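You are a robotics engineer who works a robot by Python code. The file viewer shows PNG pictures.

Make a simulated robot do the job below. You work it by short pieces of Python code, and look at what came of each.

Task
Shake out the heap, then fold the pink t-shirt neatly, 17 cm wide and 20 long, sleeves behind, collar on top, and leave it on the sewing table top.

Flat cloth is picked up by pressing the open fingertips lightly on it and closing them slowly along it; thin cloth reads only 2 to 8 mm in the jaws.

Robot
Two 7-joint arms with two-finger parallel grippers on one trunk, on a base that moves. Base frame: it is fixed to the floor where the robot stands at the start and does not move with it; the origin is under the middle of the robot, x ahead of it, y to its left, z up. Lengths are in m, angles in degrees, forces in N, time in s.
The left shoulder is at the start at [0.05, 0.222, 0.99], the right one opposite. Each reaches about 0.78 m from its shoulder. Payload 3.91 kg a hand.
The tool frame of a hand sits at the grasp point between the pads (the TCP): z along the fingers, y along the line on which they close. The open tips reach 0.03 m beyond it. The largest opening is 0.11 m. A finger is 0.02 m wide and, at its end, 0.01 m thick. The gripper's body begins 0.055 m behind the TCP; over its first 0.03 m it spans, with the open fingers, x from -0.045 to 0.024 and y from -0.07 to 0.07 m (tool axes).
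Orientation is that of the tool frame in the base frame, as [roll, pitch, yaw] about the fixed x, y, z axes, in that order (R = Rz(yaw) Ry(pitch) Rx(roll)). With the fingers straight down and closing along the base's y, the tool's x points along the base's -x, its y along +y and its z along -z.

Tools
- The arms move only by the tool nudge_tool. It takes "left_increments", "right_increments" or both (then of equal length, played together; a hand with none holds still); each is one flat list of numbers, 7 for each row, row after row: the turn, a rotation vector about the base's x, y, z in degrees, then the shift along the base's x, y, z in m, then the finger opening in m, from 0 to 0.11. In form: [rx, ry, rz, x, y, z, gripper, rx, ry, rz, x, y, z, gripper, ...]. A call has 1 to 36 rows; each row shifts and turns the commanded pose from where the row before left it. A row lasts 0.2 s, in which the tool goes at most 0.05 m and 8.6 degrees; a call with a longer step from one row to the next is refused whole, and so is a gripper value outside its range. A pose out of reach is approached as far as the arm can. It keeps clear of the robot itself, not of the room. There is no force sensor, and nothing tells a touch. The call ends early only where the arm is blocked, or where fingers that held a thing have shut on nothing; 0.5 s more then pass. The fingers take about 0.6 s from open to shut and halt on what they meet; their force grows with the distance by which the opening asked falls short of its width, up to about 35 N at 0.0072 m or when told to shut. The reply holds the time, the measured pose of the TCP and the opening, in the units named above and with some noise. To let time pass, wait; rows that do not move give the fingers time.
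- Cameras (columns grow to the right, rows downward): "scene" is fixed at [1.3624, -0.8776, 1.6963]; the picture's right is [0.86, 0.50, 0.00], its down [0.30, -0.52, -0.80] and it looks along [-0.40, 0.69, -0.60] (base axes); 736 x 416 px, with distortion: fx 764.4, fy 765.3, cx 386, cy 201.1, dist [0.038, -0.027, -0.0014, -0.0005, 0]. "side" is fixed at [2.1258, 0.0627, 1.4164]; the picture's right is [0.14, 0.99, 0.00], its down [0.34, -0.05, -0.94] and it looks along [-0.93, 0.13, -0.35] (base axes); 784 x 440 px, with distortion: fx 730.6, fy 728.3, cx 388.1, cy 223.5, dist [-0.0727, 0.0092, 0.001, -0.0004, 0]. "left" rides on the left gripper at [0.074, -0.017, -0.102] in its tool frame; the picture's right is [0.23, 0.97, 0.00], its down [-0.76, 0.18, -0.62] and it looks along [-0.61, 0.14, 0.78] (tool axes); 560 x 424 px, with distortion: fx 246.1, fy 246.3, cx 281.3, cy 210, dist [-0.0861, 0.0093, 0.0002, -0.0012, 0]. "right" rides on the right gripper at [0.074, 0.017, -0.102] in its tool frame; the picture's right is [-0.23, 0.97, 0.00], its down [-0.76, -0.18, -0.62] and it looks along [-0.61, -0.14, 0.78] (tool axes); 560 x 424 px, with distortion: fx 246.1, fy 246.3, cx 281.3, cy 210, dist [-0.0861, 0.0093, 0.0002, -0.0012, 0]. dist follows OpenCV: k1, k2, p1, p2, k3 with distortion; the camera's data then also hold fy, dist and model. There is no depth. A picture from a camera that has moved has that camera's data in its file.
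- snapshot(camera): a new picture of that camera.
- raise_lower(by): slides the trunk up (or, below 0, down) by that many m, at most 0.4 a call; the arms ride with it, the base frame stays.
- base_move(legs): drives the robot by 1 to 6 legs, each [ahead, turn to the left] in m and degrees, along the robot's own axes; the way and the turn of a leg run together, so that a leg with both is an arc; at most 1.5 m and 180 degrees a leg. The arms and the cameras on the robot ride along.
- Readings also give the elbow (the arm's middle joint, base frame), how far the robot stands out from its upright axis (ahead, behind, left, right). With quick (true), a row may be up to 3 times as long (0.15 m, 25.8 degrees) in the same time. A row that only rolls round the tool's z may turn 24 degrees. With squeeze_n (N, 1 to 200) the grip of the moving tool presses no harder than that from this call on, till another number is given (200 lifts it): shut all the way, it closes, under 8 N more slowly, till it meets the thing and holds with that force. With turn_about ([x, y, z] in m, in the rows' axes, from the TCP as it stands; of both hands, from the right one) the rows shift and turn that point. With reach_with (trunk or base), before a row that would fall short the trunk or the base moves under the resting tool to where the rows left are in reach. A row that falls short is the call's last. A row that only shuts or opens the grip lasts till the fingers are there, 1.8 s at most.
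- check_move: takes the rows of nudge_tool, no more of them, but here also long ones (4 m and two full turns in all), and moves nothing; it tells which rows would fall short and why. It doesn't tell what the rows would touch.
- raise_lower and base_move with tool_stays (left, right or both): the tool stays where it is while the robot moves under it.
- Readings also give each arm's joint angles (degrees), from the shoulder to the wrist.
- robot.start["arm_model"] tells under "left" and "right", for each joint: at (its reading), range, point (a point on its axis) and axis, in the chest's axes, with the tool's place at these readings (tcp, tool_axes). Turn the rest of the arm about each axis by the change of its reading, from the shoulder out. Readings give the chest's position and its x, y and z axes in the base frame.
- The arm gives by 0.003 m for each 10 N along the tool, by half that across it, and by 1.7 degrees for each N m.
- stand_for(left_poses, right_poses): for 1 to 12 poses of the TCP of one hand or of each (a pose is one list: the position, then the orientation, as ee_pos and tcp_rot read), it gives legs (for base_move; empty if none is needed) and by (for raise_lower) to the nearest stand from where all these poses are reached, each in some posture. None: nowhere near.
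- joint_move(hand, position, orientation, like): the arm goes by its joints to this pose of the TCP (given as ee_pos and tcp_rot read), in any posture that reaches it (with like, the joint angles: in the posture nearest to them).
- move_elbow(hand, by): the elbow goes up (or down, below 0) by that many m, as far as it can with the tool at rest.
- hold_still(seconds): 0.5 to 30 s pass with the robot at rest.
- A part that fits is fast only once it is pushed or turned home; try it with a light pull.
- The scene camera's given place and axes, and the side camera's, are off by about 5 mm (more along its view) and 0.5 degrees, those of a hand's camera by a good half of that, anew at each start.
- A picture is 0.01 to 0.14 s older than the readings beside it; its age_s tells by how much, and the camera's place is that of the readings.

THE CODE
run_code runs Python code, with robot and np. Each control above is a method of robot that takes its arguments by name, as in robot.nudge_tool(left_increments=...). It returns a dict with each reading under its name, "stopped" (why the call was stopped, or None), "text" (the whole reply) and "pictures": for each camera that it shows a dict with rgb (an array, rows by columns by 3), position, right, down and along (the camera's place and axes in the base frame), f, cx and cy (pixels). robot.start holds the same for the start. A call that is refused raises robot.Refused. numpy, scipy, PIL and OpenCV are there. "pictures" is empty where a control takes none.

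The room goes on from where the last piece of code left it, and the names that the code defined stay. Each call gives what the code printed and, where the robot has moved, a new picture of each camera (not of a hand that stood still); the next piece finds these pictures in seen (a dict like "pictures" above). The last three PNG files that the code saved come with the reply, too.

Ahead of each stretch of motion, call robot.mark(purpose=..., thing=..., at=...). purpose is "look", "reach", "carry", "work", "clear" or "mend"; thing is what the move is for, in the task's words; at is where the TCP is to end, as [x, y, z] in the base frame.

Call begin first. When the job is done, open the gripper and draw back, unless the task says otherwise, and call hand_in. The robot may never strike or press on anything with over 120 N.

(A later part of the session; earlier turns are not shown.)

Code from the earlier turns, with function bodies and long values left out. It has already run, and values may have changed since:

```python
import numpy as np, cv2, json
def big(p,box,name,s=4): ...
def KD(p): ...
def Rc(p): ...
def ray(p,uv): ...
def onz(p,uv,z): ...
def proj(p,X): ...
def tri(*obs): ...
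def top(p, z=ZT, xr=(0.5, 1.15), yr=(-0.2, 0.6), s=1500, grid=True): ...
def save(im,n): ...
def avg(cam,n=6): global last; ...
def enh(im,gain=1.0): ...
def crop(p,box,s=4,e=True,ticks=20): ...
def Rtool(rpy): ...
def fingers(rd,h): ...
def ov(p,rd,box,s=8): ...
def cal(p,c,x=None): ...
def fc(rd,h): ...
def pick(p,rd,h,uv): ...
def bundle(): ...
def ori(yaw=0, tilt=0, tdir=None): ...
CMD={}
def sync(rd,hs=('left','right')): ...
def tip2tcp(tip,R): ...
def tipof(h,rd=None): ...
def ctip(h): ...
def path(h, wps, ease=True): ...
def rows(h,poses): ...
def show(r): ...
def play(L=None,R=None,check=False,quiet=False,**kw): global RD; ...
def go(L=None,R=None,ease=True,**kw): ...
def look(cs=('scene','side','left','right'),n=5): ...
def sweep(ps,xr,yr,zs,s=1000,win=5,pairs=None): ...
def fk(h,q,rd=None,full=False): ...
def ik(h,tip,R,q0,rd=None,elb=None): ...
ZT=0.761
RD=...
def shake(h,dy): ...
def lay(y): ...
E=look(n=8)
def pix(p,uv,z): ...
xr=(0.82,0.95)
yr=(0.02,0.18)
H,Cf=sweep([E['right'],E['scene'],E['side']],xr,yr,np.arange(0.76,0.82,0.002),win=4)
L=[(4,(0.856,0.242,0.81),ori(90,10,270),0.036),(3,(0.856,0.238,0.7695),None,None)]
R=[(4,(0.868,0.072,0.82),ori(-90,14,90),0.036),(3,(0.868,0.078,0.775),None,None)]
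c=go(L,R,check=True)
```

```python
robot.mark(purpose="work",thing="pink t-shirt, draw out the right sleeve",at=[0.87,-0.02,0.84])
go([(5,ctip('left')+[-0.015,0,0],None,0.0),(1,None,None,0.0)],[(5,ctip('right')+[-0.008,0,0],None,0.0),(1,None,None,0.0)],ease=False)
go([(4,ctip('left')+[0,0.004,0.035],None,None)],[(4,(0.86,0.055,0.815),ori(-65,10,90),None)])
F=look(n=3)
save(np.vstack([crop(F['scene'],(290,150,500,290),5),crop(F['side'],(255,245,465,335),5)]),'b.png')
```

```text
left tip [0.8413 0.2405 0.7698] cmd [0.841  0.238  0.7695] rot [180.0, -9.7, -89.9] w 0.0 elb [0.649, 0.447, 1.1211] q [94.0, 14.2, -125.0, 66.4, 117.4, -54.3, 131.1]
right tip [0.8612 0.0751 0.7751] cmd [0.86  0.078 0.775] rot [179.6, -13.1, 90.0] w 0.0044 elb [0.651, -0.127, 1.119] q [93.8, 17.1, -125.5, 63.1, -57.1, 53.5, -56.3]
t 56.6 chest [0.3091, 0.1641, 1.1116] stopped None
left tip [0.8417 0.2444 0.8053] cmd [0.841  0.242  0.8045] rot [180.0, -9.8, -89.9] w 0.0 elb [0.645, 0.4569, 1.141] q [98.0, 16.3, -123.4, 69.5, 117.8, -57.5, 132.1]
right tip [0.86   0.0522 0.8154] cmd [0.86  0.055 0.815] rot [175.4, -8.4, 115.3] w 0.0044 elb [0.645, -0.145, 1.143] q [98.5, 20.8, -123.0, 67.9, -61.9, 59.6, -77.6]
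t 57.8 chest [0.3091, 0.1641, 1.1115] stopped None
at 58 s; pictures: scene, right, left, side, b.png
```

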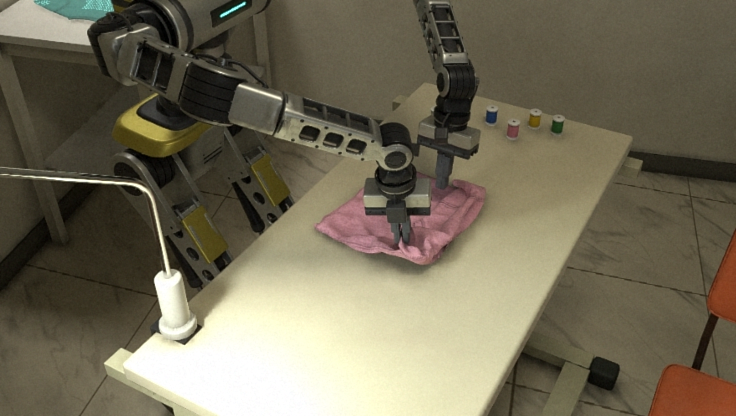

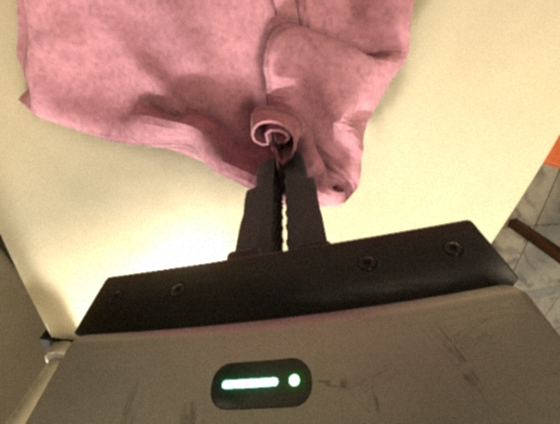

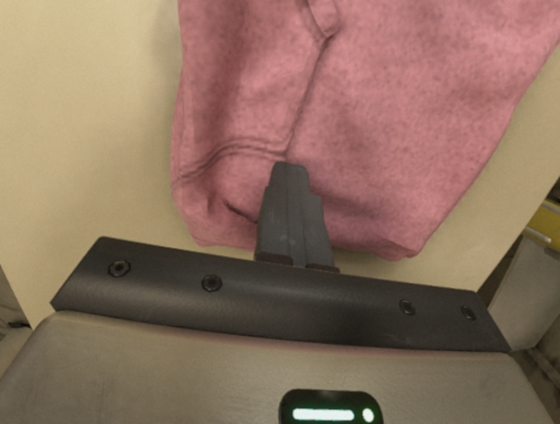

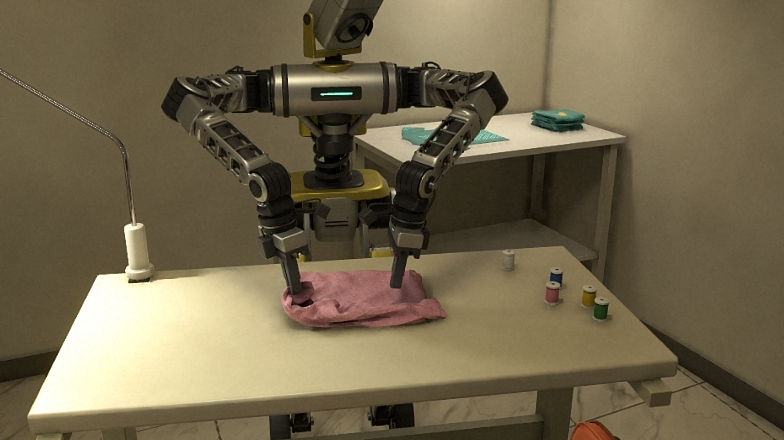

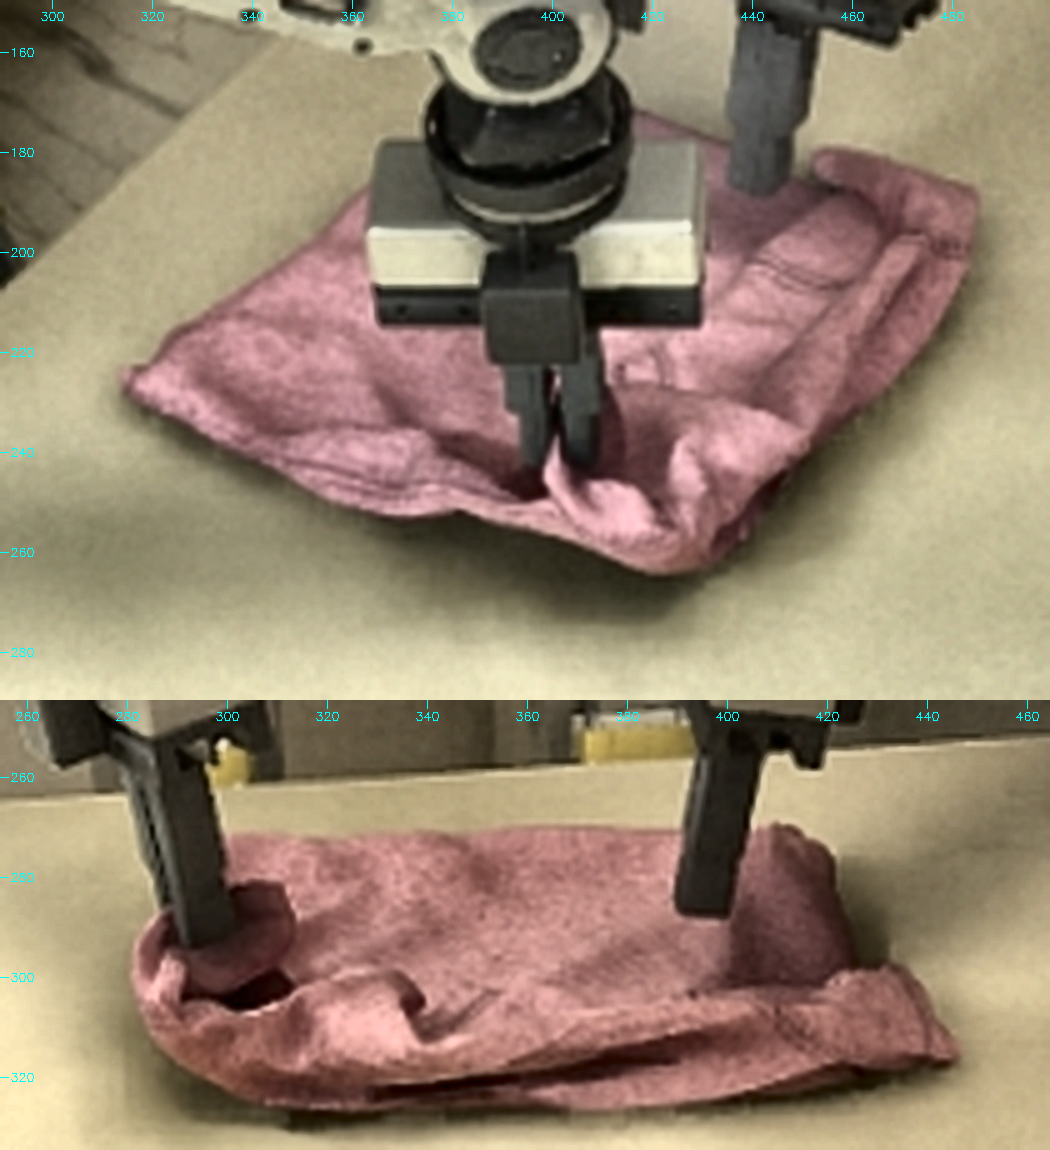

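```python
sync(RD)
e=onz(F['left'],(288,157),0.770); print('edge',e)
robot.mark(purpose="mend",thing="pink t-shirt, left shoulder",at=[e[0]+0.005,0.24,0.795])
x0=e[0]-0.007   # inner face of the near finger
go([(3,(x0+0.017,0.238,0.785),ori(90,6,270),0.034),(3,(x0+0.017,0.238,0.7635),None,None)])
go([(6,ctip('left')+[-0.015,0,0],None,0.0),(1,None,None,0.0)],ease=False)
```

```text
edge [0.83949209 0.24287234 0.77      ]
left tip [0.8499 0.2375 0.765 ] cmd [0.8495 0.238  0.7635] rot [-180.0, -6.2, -89.9] w 0.034 elb [0.652, 0.429, 1.109] q [92.3, 10.9, -123.4, 61.4, 114.6, -58.5, 132.1]
right tip [0.8601 0.0521 0.8153] cmd [0.86   0.0522 0.8154] rot [175.4, -8.4, 115.1] w 0.0044 elb [0.645, -0.145, 1.141] q [98.9, 20.8, -123.0, 68.0, -61.8, 59.8, -77.4]
t 59.3 chest [0.3089, 0.1641, 1.1084] stopped None
left tip [0.8361 0.2373 0.7652] cmd [0.8345 0.238  0.7635] rot [-179.8, -6.0, -89.9] w 0.0056 elb [0.651, 0.438, 1.117] q [93.8, 12.4, -124.3, 67.0, 112.8, -56.8, 135.8]
right tip [0.8601 0.0521 0.8151] cmd [0.86   0.0522 0.8154] rot [175.4, -8.4, 115.1] w 0.0044 elb [0.645, -0.145, 1.141] q [98.8, 20.8, -123.0, 68.0, -61.8, 59.8, -77.4]
t 60.8 chest [0.3089, 0.164, 1.1085] stopped None
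at 61 s; pictures: scene, left, side
```

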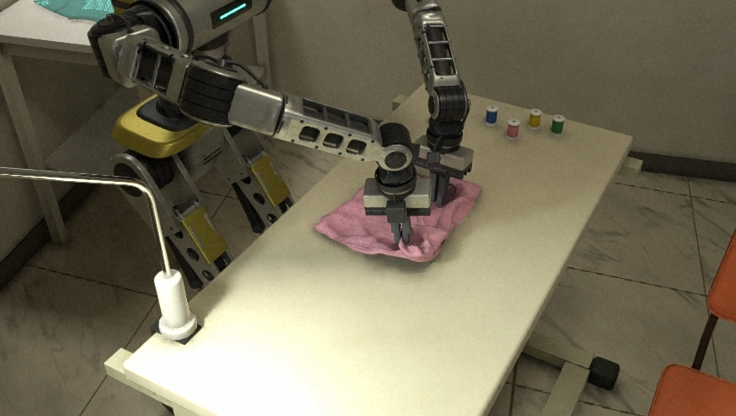

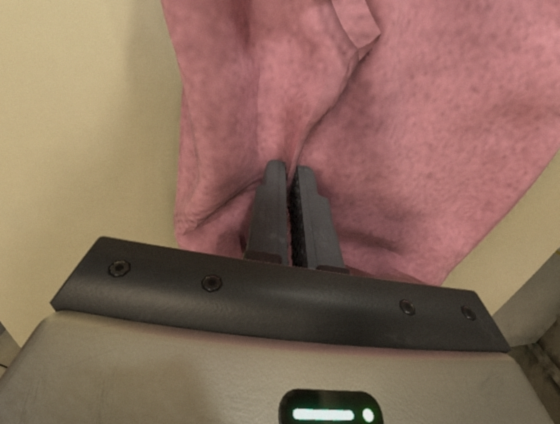

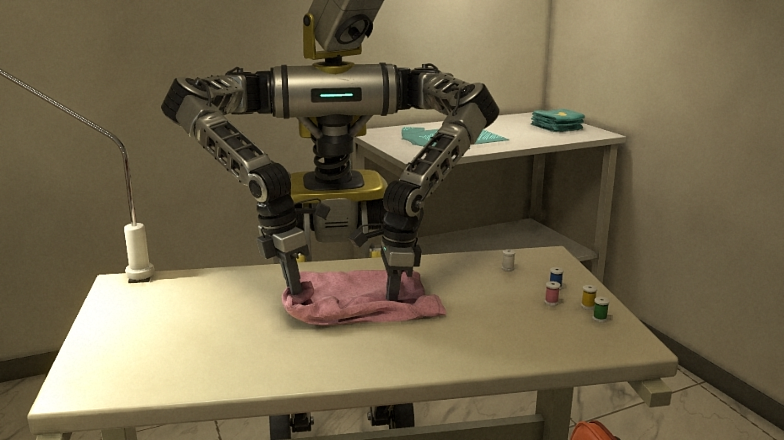

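```python
ZT=0.763
robot.mark(purpose="work",thing="pink t-shirt, draw out the right sleeve",at=[0.87,-0.03,0.83])
L=[(9,(0.84,0.245,0.80),None,None)]
R=[(4,(0.85,0.01,0.815),ori(-35,5,90),None),(5,(0.86,-0.03,0.80),ori(0),None)]
c=go(L,R,check=True)
go(L,R)
F=look(n=3)
save(np.vstack([crop(F['scene'],(290,160,500,310),5),crop(F['side'],(235,245,445,335),5)]),'b.png')
save(crop(F['left'],(150,0,480,270),3),'a.png')
```

```text
left_increments 9 max step 0.005 0.0
right_increments 9 max step 0.012 7.6
every row is in reach
left tip [0.8404 0.2443 0.7995] cmd [0.84  0.245 0.8  ] rot [-180.0, -6.1, -90.0] w 0.0052 elb [0.648, 0.448, 1.135] q [97.1, 14.6, -122.3, 68.6, 113.8, -60.5, 135.0]
right tip [ 0.8608 -0.0295  0.7992] cmd [ 0.86 -0.03  0.8 ] rot [-179.8, -0.1, -179.7] w 0.0044 elb [0.636, -0.172, 1.13] q [96.4, 26.4, -121.5, 67.7, -72.8, 66.4, -143.6]
t 63.0 chest [0.3093, 0.1641, 1.1094] stopped None
at 63 s; pictures: scene, right, left, side, b.png, a.png
```

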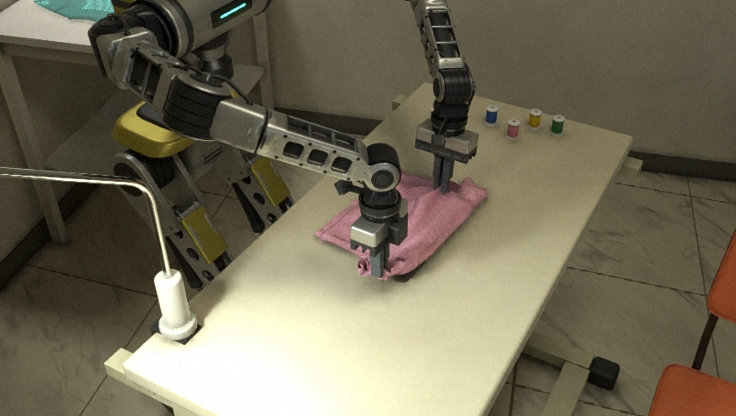

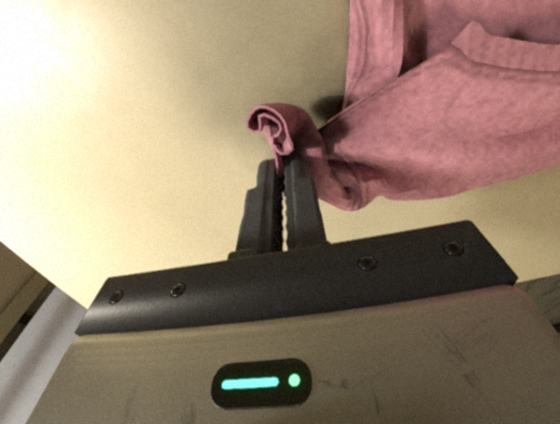

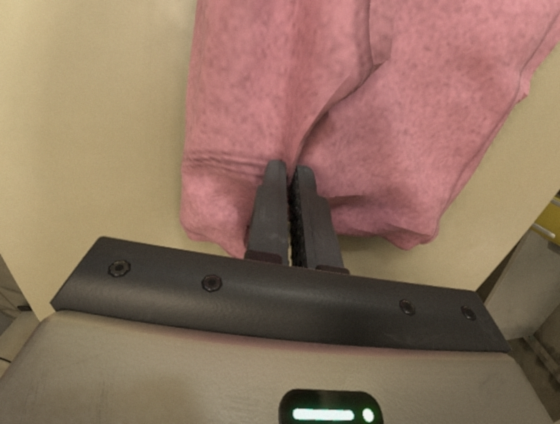

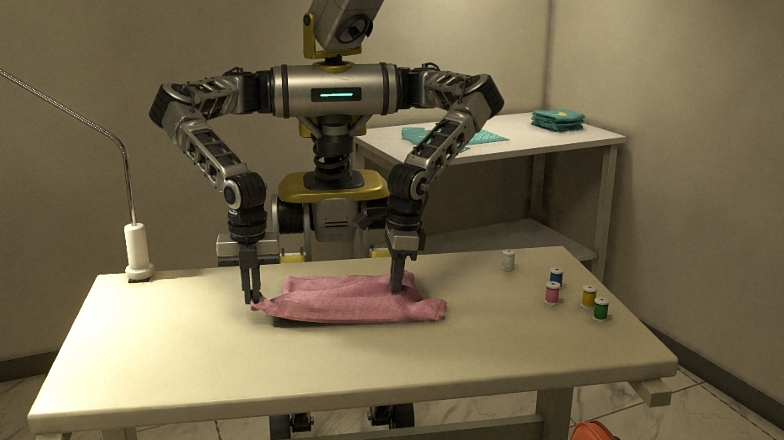

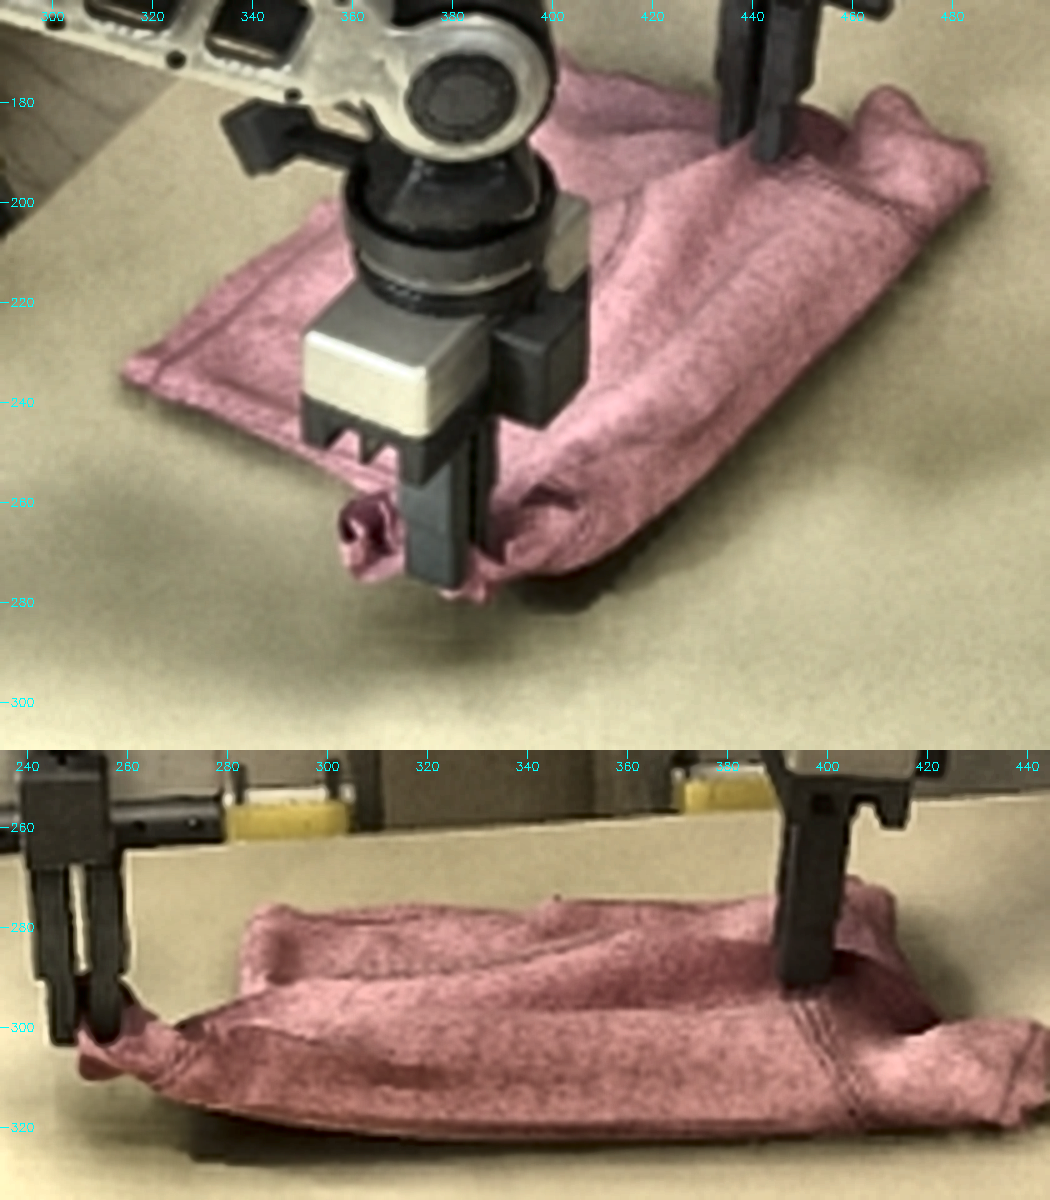

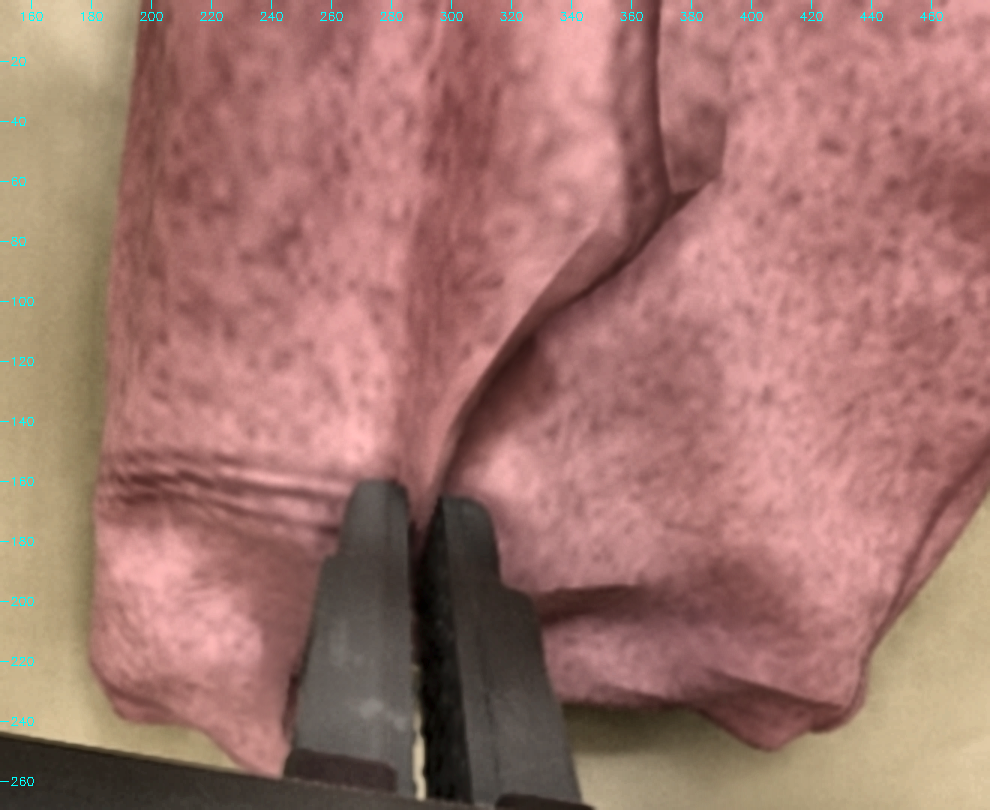

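```python
save(crop(F['right'],(230,0,560,230),4),'a.png')
save(np.hstack([enh(top(F[c],0.785,(0.68,0.95),(-0.08,0.36),1600)) for c in ('left','right')]),'b.png')
print(tri((F['right'],(470,24)),(F['side'],(293,293))))
```

```text
(array([0.8053, 0.06  , 0.7951]), [array([-35.5,  12.6]), array([ 6.1, -4.6])])
at 63 s; pictures: a.png, b.png
```

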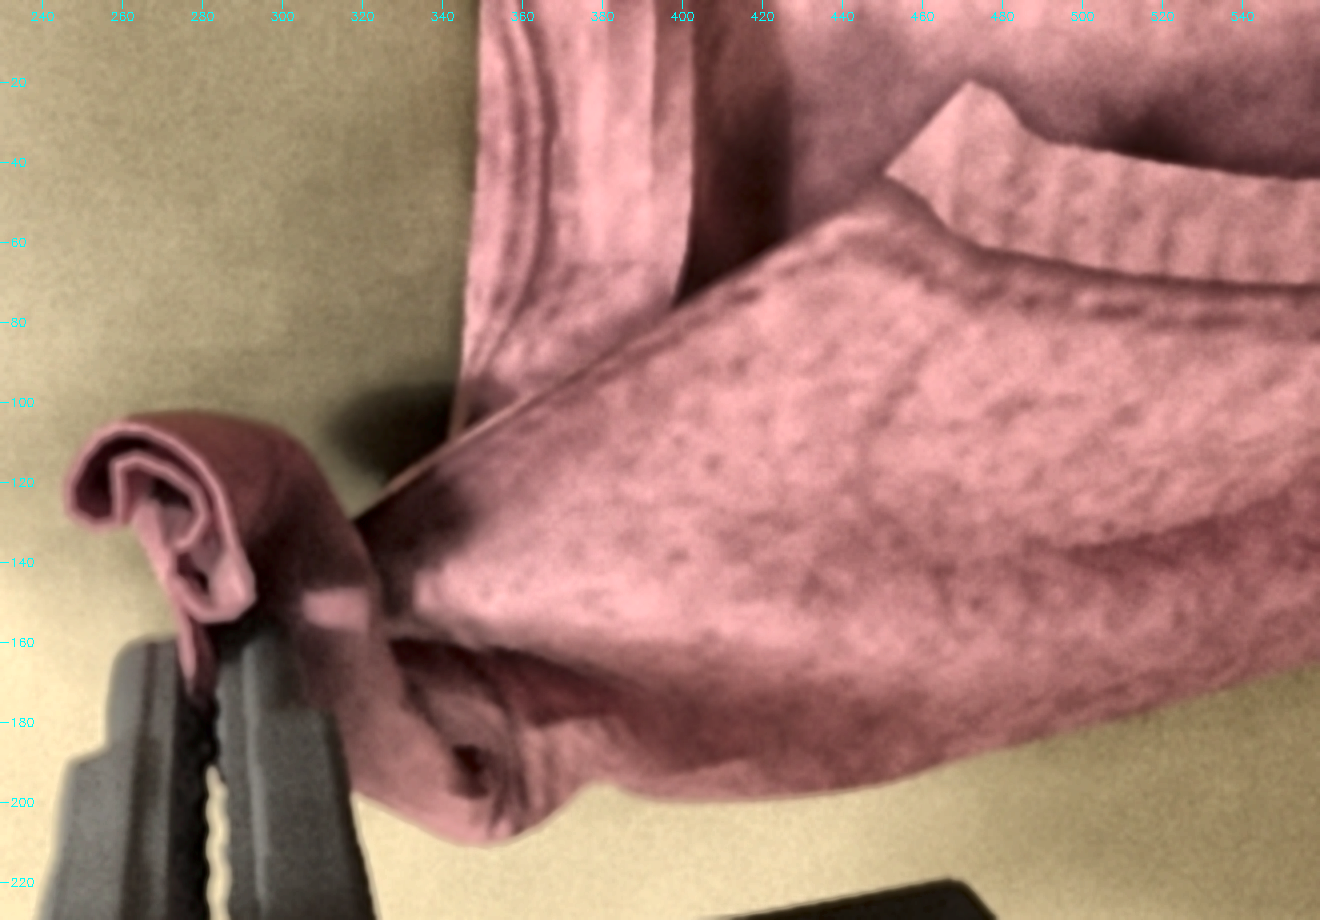

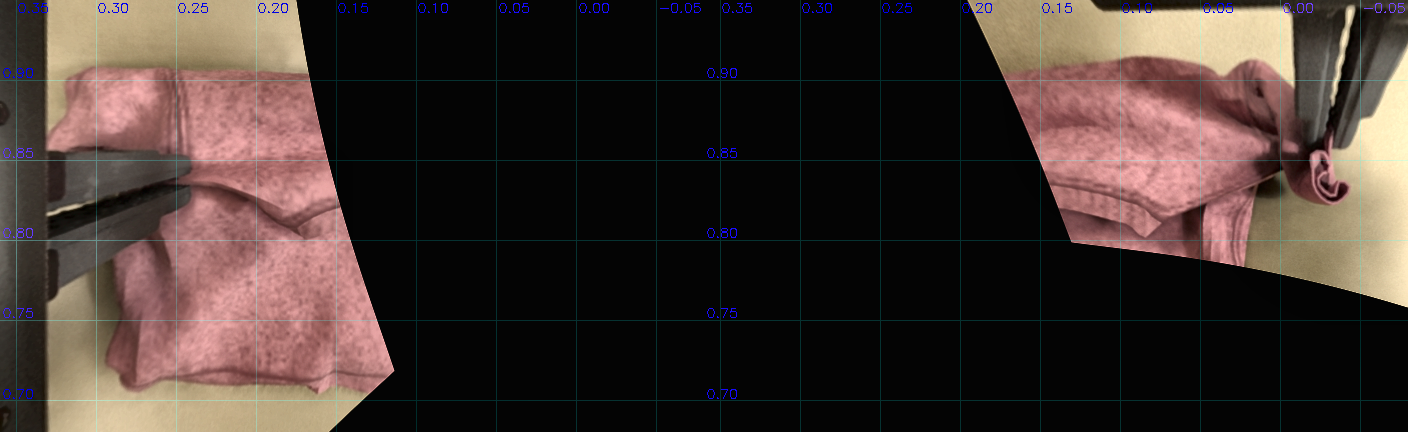

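```python
robot.mark(purpose="mend",thing="pink t-shirt, regrip at both shoulders",at=[0.84,0.015,0.85])
go([(3,(0.84,0.243,0.776),None,None)],[(3,(0.862,-0.031,0.778),None,None)],quiet=True)
play([(ctip('left'),CMD['left'][1],0.024)],[(ctip('right'),CMD['right'][1],0.03)],quiet=True)
go(R=[(2,(0.862,-0.03,0.81),ori(-14),None),(7,(0.842,0.005,0.83),ori(-70,6,110),0.04)])
F=look(n=3)
save(np.hstack([crop(F['right'],(170,20,400,240),4),crop(F['left'],(190,20,400,240),4)]),'a.png')
save(np.hstack([enh(top(F[c],0.775,(0.76,0.94),yy,4000)) for c,yy in (('left',(0.15,0.33)),('right',(-0.07,0.11)))]),'b.png')
save(np.vstack([crop(F['scene'],(290,160,500,310),5),crop(F['side'],(235,245,445,335),5)]),'c.png')
```

```text
left tip [0.8398 0.2428 0.7752] cmd [0.84  0.243 0.776] rot [179.9, -6.1, -90.0] w 0.0241 elb [0.65, 0.443, 1.12] q [94.1, 13.4, -122.9, 66.6, 112.8, -58.5, 134.6]
right tip [0.8425 0.0054 0.8299] cmd [0.842 0.005 0.83 ] rot [179.9, -5.8, 110.1] w 0.0403 elb [0.633, -0.17, 1.16] q [102.8, 25.9, -125.6, 73.2, -62.6, 63.9, -73.1]
t 67.3 chest [0.3091, 0.1642, 1.1103] stopped None
at 67 s; pictures: scene, right, left, side, a.png, b.png, c.png
```

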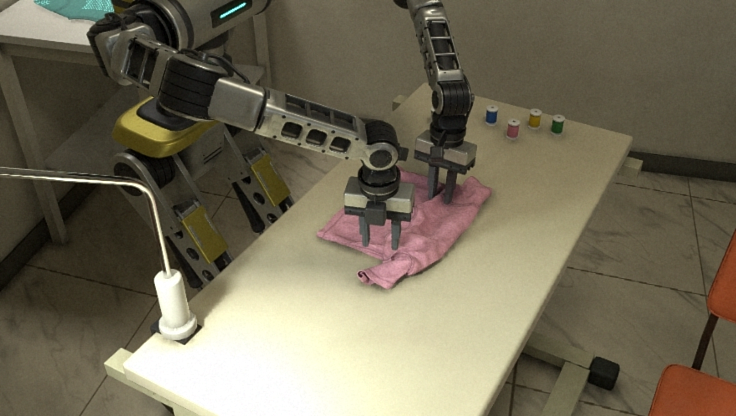

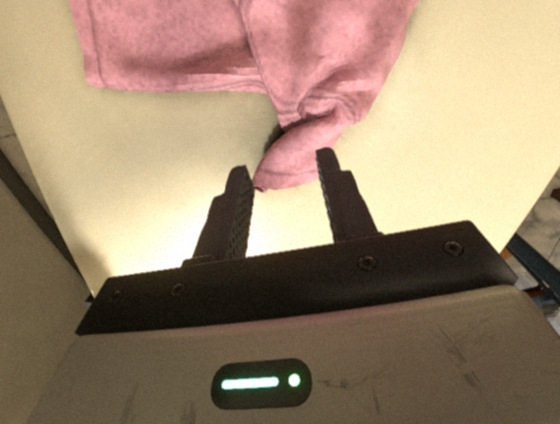

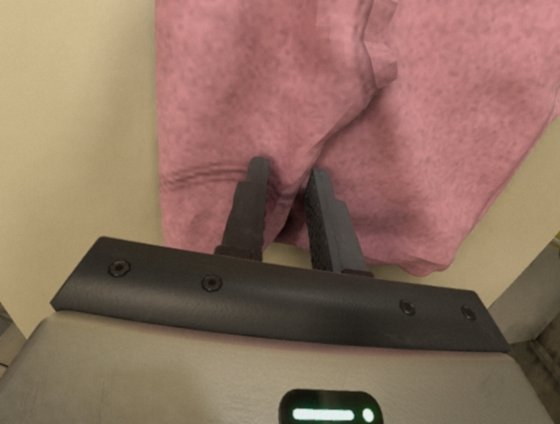

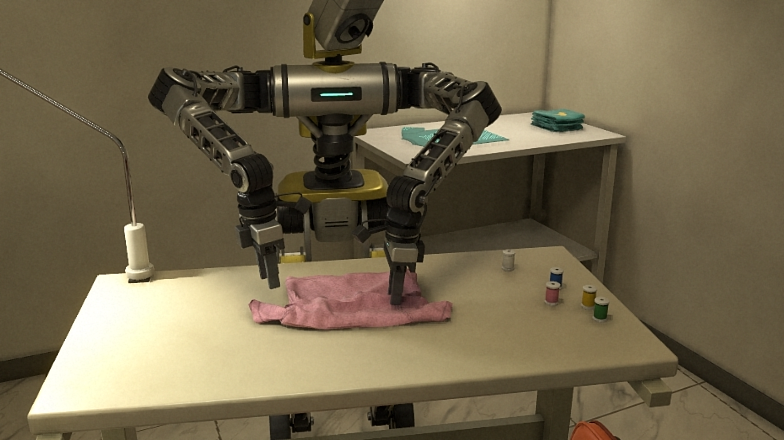

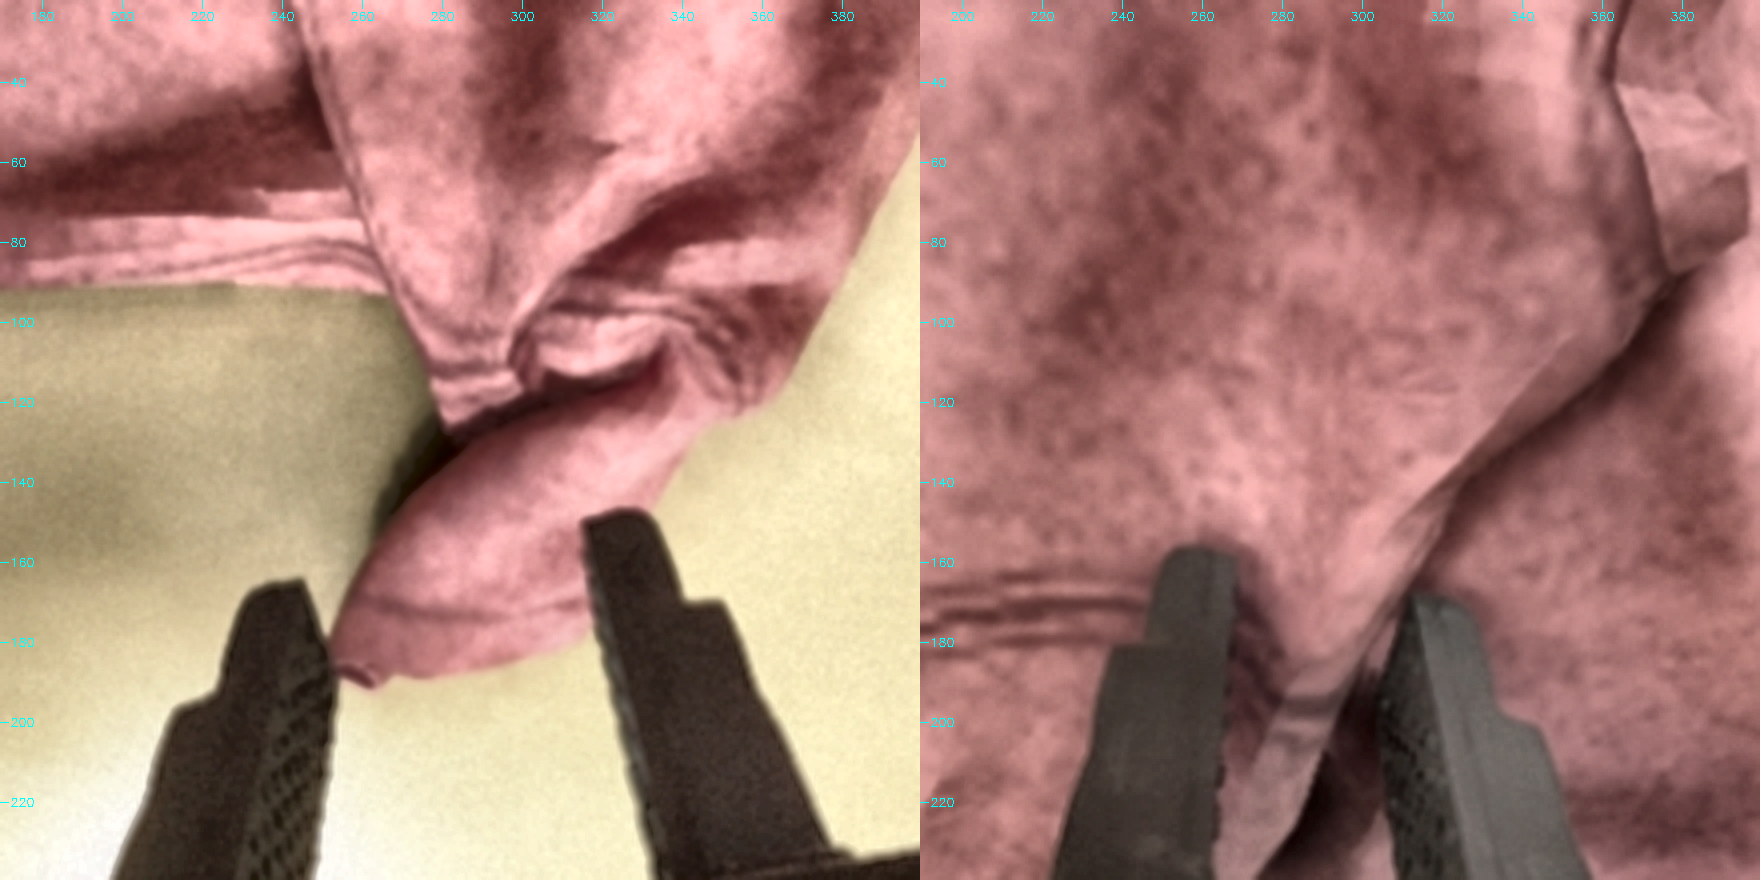

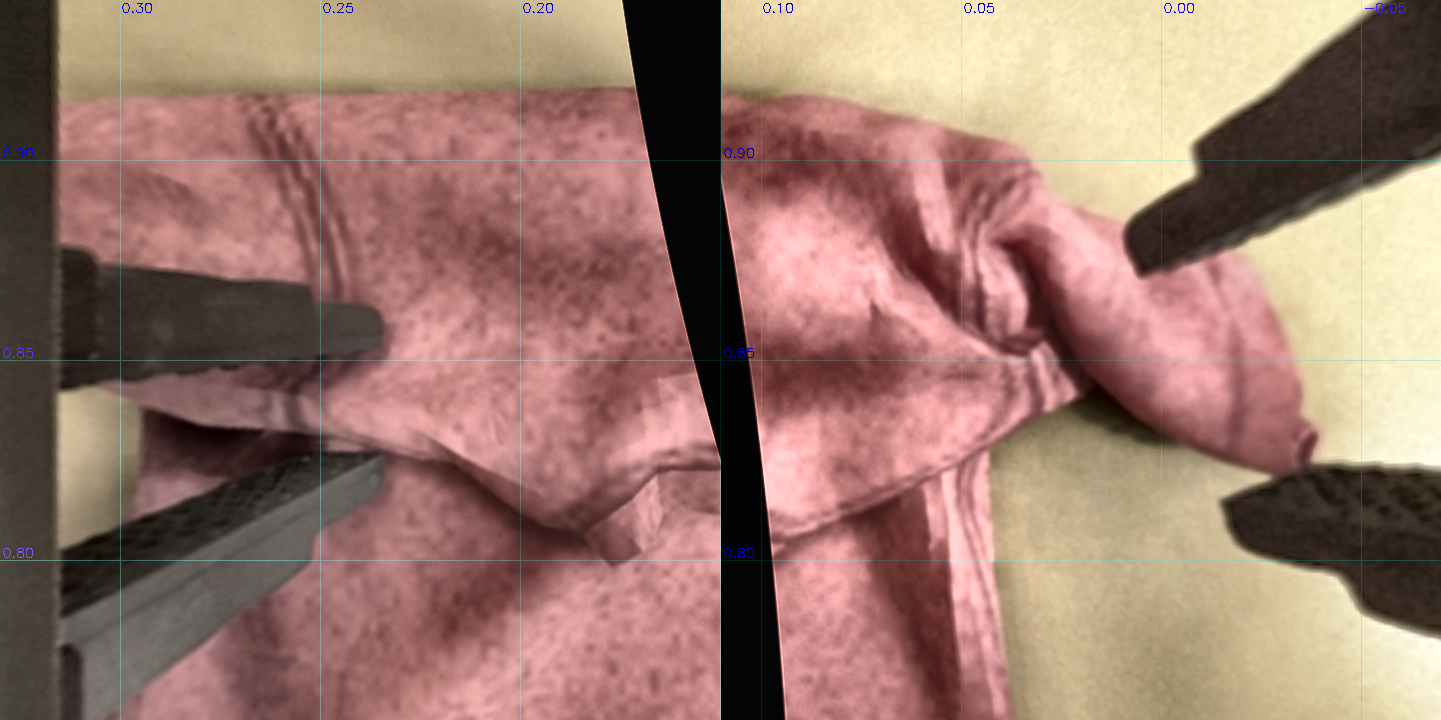

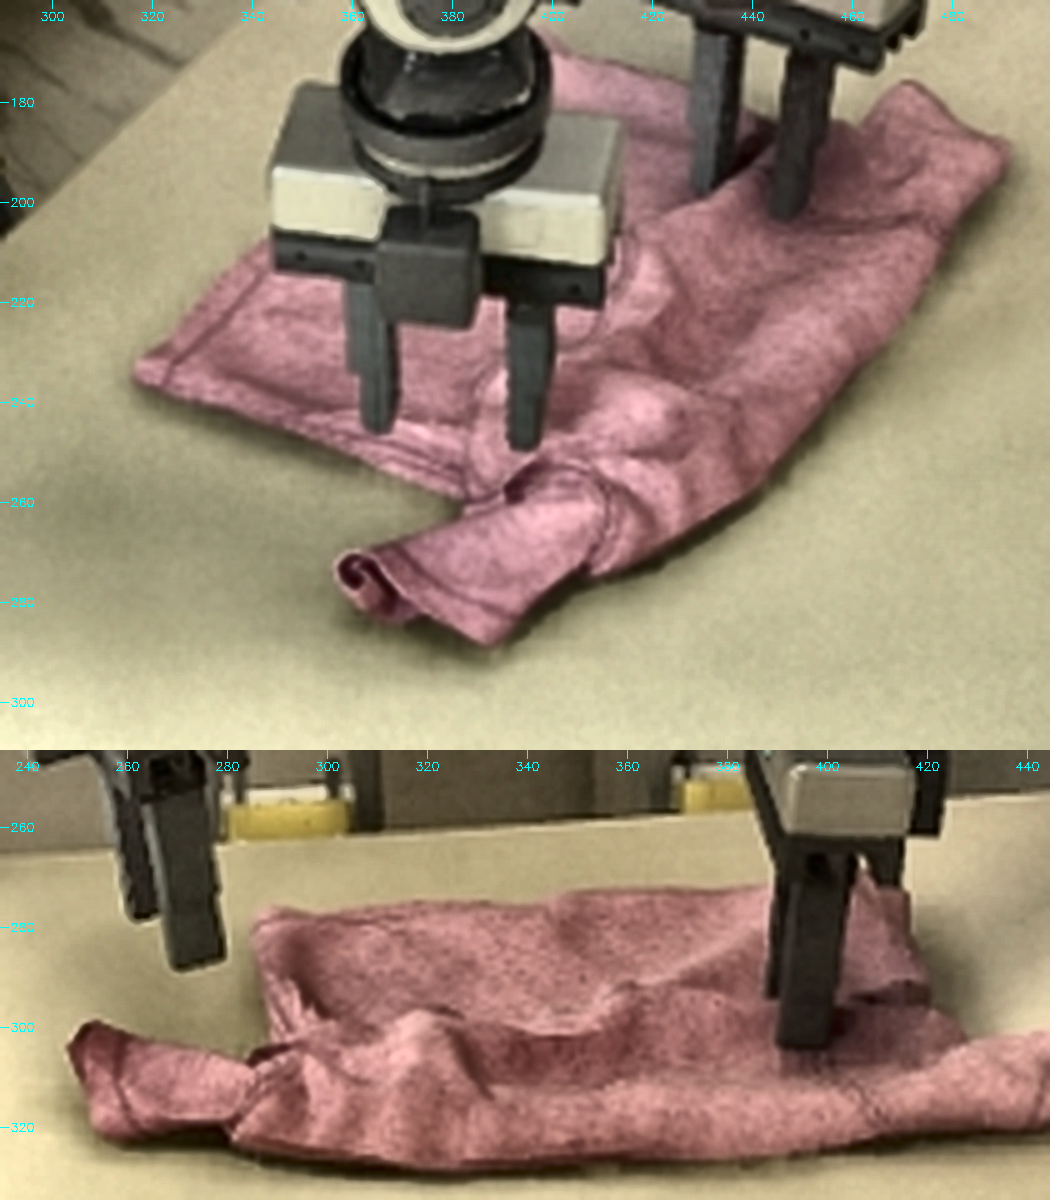

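```python
save(np.vstack([crop(F['scene'],(365,235,425,280),14,True,5),crop(F['side'],(265,290,325,325),14,True,5)]),'a.png')
for z in (0.765,0.77,0.775,0.78,0.785,0.79):
    X=onz(F['right'],[(278,114),(283,128),(267,92),(297,112)],z); print(z,X.round(3)[:,:2].tolist(),proj(F['scene'],X).round(1).tolist(),proj(F['side'],X).round(1).tolist())
```

```text
0.765 [[0.838, 0.027], [0.843, 0.017], [0.827, 0.043], [0.852, 0.031]] [[384.0, 263.6], [383.6, 267.9], [383.4, 256.9], [391.9, 265.2]] [[283.2, 310.4], [277.7, 312.0], [291.1, 307.6], [285.1, 313.8]]
0.77 [[0.838, 0.028], [0.843, 0.018], [0.828, 0.043], [0.852, 0.032]] [[384.3, 261.2], [383.9, 265.4], [383.7, 254.7], [392.1, 262.8]] [[283.6, 308.1], [278.3, 309.6], [291.3, 305.3], [285.4, 311.4]]
0.775 [[0.838, 0.029], [0.843, 0.019], [0.828, 0.044], [0.852, 0.033]] [[384.6, 258.8], [384.2, 262.9], [384.0, 252.5], [392.2, 260.4]] [[284.0, 305.8], [278.8, 307.2], [291.6, 303.1], [285.8, 308.9]]
0.78 [[0.838, 0.03], [0.843, 0.021], [0.828, 0.045], [0.851, 0.034]] [[384.9, 256.4], [384.6, 260.4], [384.3, 250.3], [392.3, 258.0]] [[284.4, 303.4], [279.3, 304.9], [291.8, 300.8], [286.1, 306.5]]
0.785 [[0.838, 0.031], [0.843, 0.022], [0.828, 0.045], [0.851, 0.035]] [[385.2, 254.0], [384.9, 257.9], [384.7, 248.1], [392.5, 255.5]] [[284.8, 301.1], [279.8, 302.5], [292.0, 298.6], [286.5, 304.1]]
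0.79 [[0.838, 0.032], [0.843, 0.023], [0.829, 0.046], [0.851, 0.036]] [[385.6, 251.6], [385.2, 255.4], [385.0, 245.8], [392.6, 253.1]] [[285.2, 298.7], [280.4, 300.1], [292.2, 296.3], [286.8, 301.6]]
at 67 s; pictures: a.png
```

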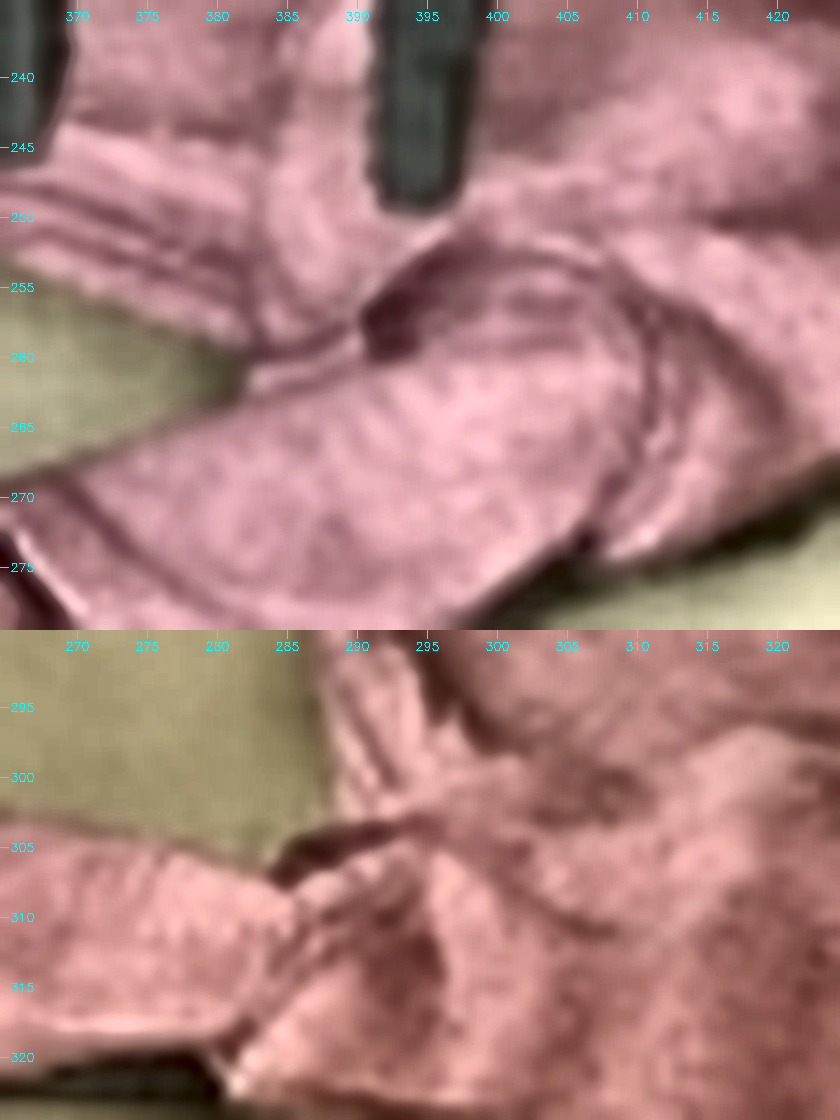

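```python
robot.mark(purpose="reach",thing="pink t-shirt, both shoulders",at=[0.843,0.03,0.797])
go([(5,(0.838,0.244,0.779),None,None)],[(2,(0.843,0.029,0.80),None,0.03),(3,(0.843,0.031,0.7675),None,None)],quiet=True)
robot.mark(purpose="work",thing="pink t-shirt, lift by the shoulders",at=[0.84,0.03,0.87])
go([(5,(0.835,0.244,0.779),None,0.0),(1,None,None,0.0)],[(5,None,None,0.0),(1,None,None,0.0)],ease=False)
if min(RD['left_gripper_width'],RD['right_gripper_width'])>0.001:
    go([(4,(0.838,0.25,0.845),ori(90,10,270),None)],[(4,(0.84,0.035,0.845),ori(-90,10,90),None)])
F=look(n=3)
save(np.hstack([crop(F['right'],(120,0,400,240),3),crop(F['left'],(190,0,470,240),3)]),'a.png')
save(np.vstack([crop(F['scene'],(290,140,500,290),5),crop(F['side'],(235,235,465,335),5)[:,:1050]]),'c.png')
```

```text
left tip [0.8355 0.2436 0.7783] cmd [0.835 0.244 0.779] rot [-179.9, -6.1, -90.0] w 0.0033 elb [0.649, 0.447, 1.124] q [94.9, 14.3, -123.0, 68.8, 112.1, -58.1, 136.0]
right tip [0.8439 0.031  0.7676] cmd [0.843  0.031  0.7675] rot [179.8, -5.8, 110.2] w 0.003 elb [0.647, -0.144, 1.121] q [94.4, 20.5, -125.6, 67.3, -64.9, 58.8, -72.2]
t 71.1 chest [0.3091, 0.1641, 1.1104] stopped None
left tip [0.8381 0.2502 0.8447] cmd [0.838 0.25  0.845] rot [179.9, -10.0, -89.9] w 0.0033 elb [0.638, 0.474, 1.157] q [101.4, 19.7, -119.5, 73.4, 116.5, -62.2, 133.7]
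right tip [0.8405 0.0353 0.8448] cmd [0.84  0.035 0.845] rot [-179.9, -9.8, 90.0] w 0.003 elb [0.632, -0.17, 1.168] q [104.4, 25.9, -124.3, 76.3, -61.0, 60.6, -50.9]
t 72.5 chest [0.3092, 0.1641, 1.1104] stopped None
at 73 s; pictures: scene, right, left, side, a.png, c.png
```

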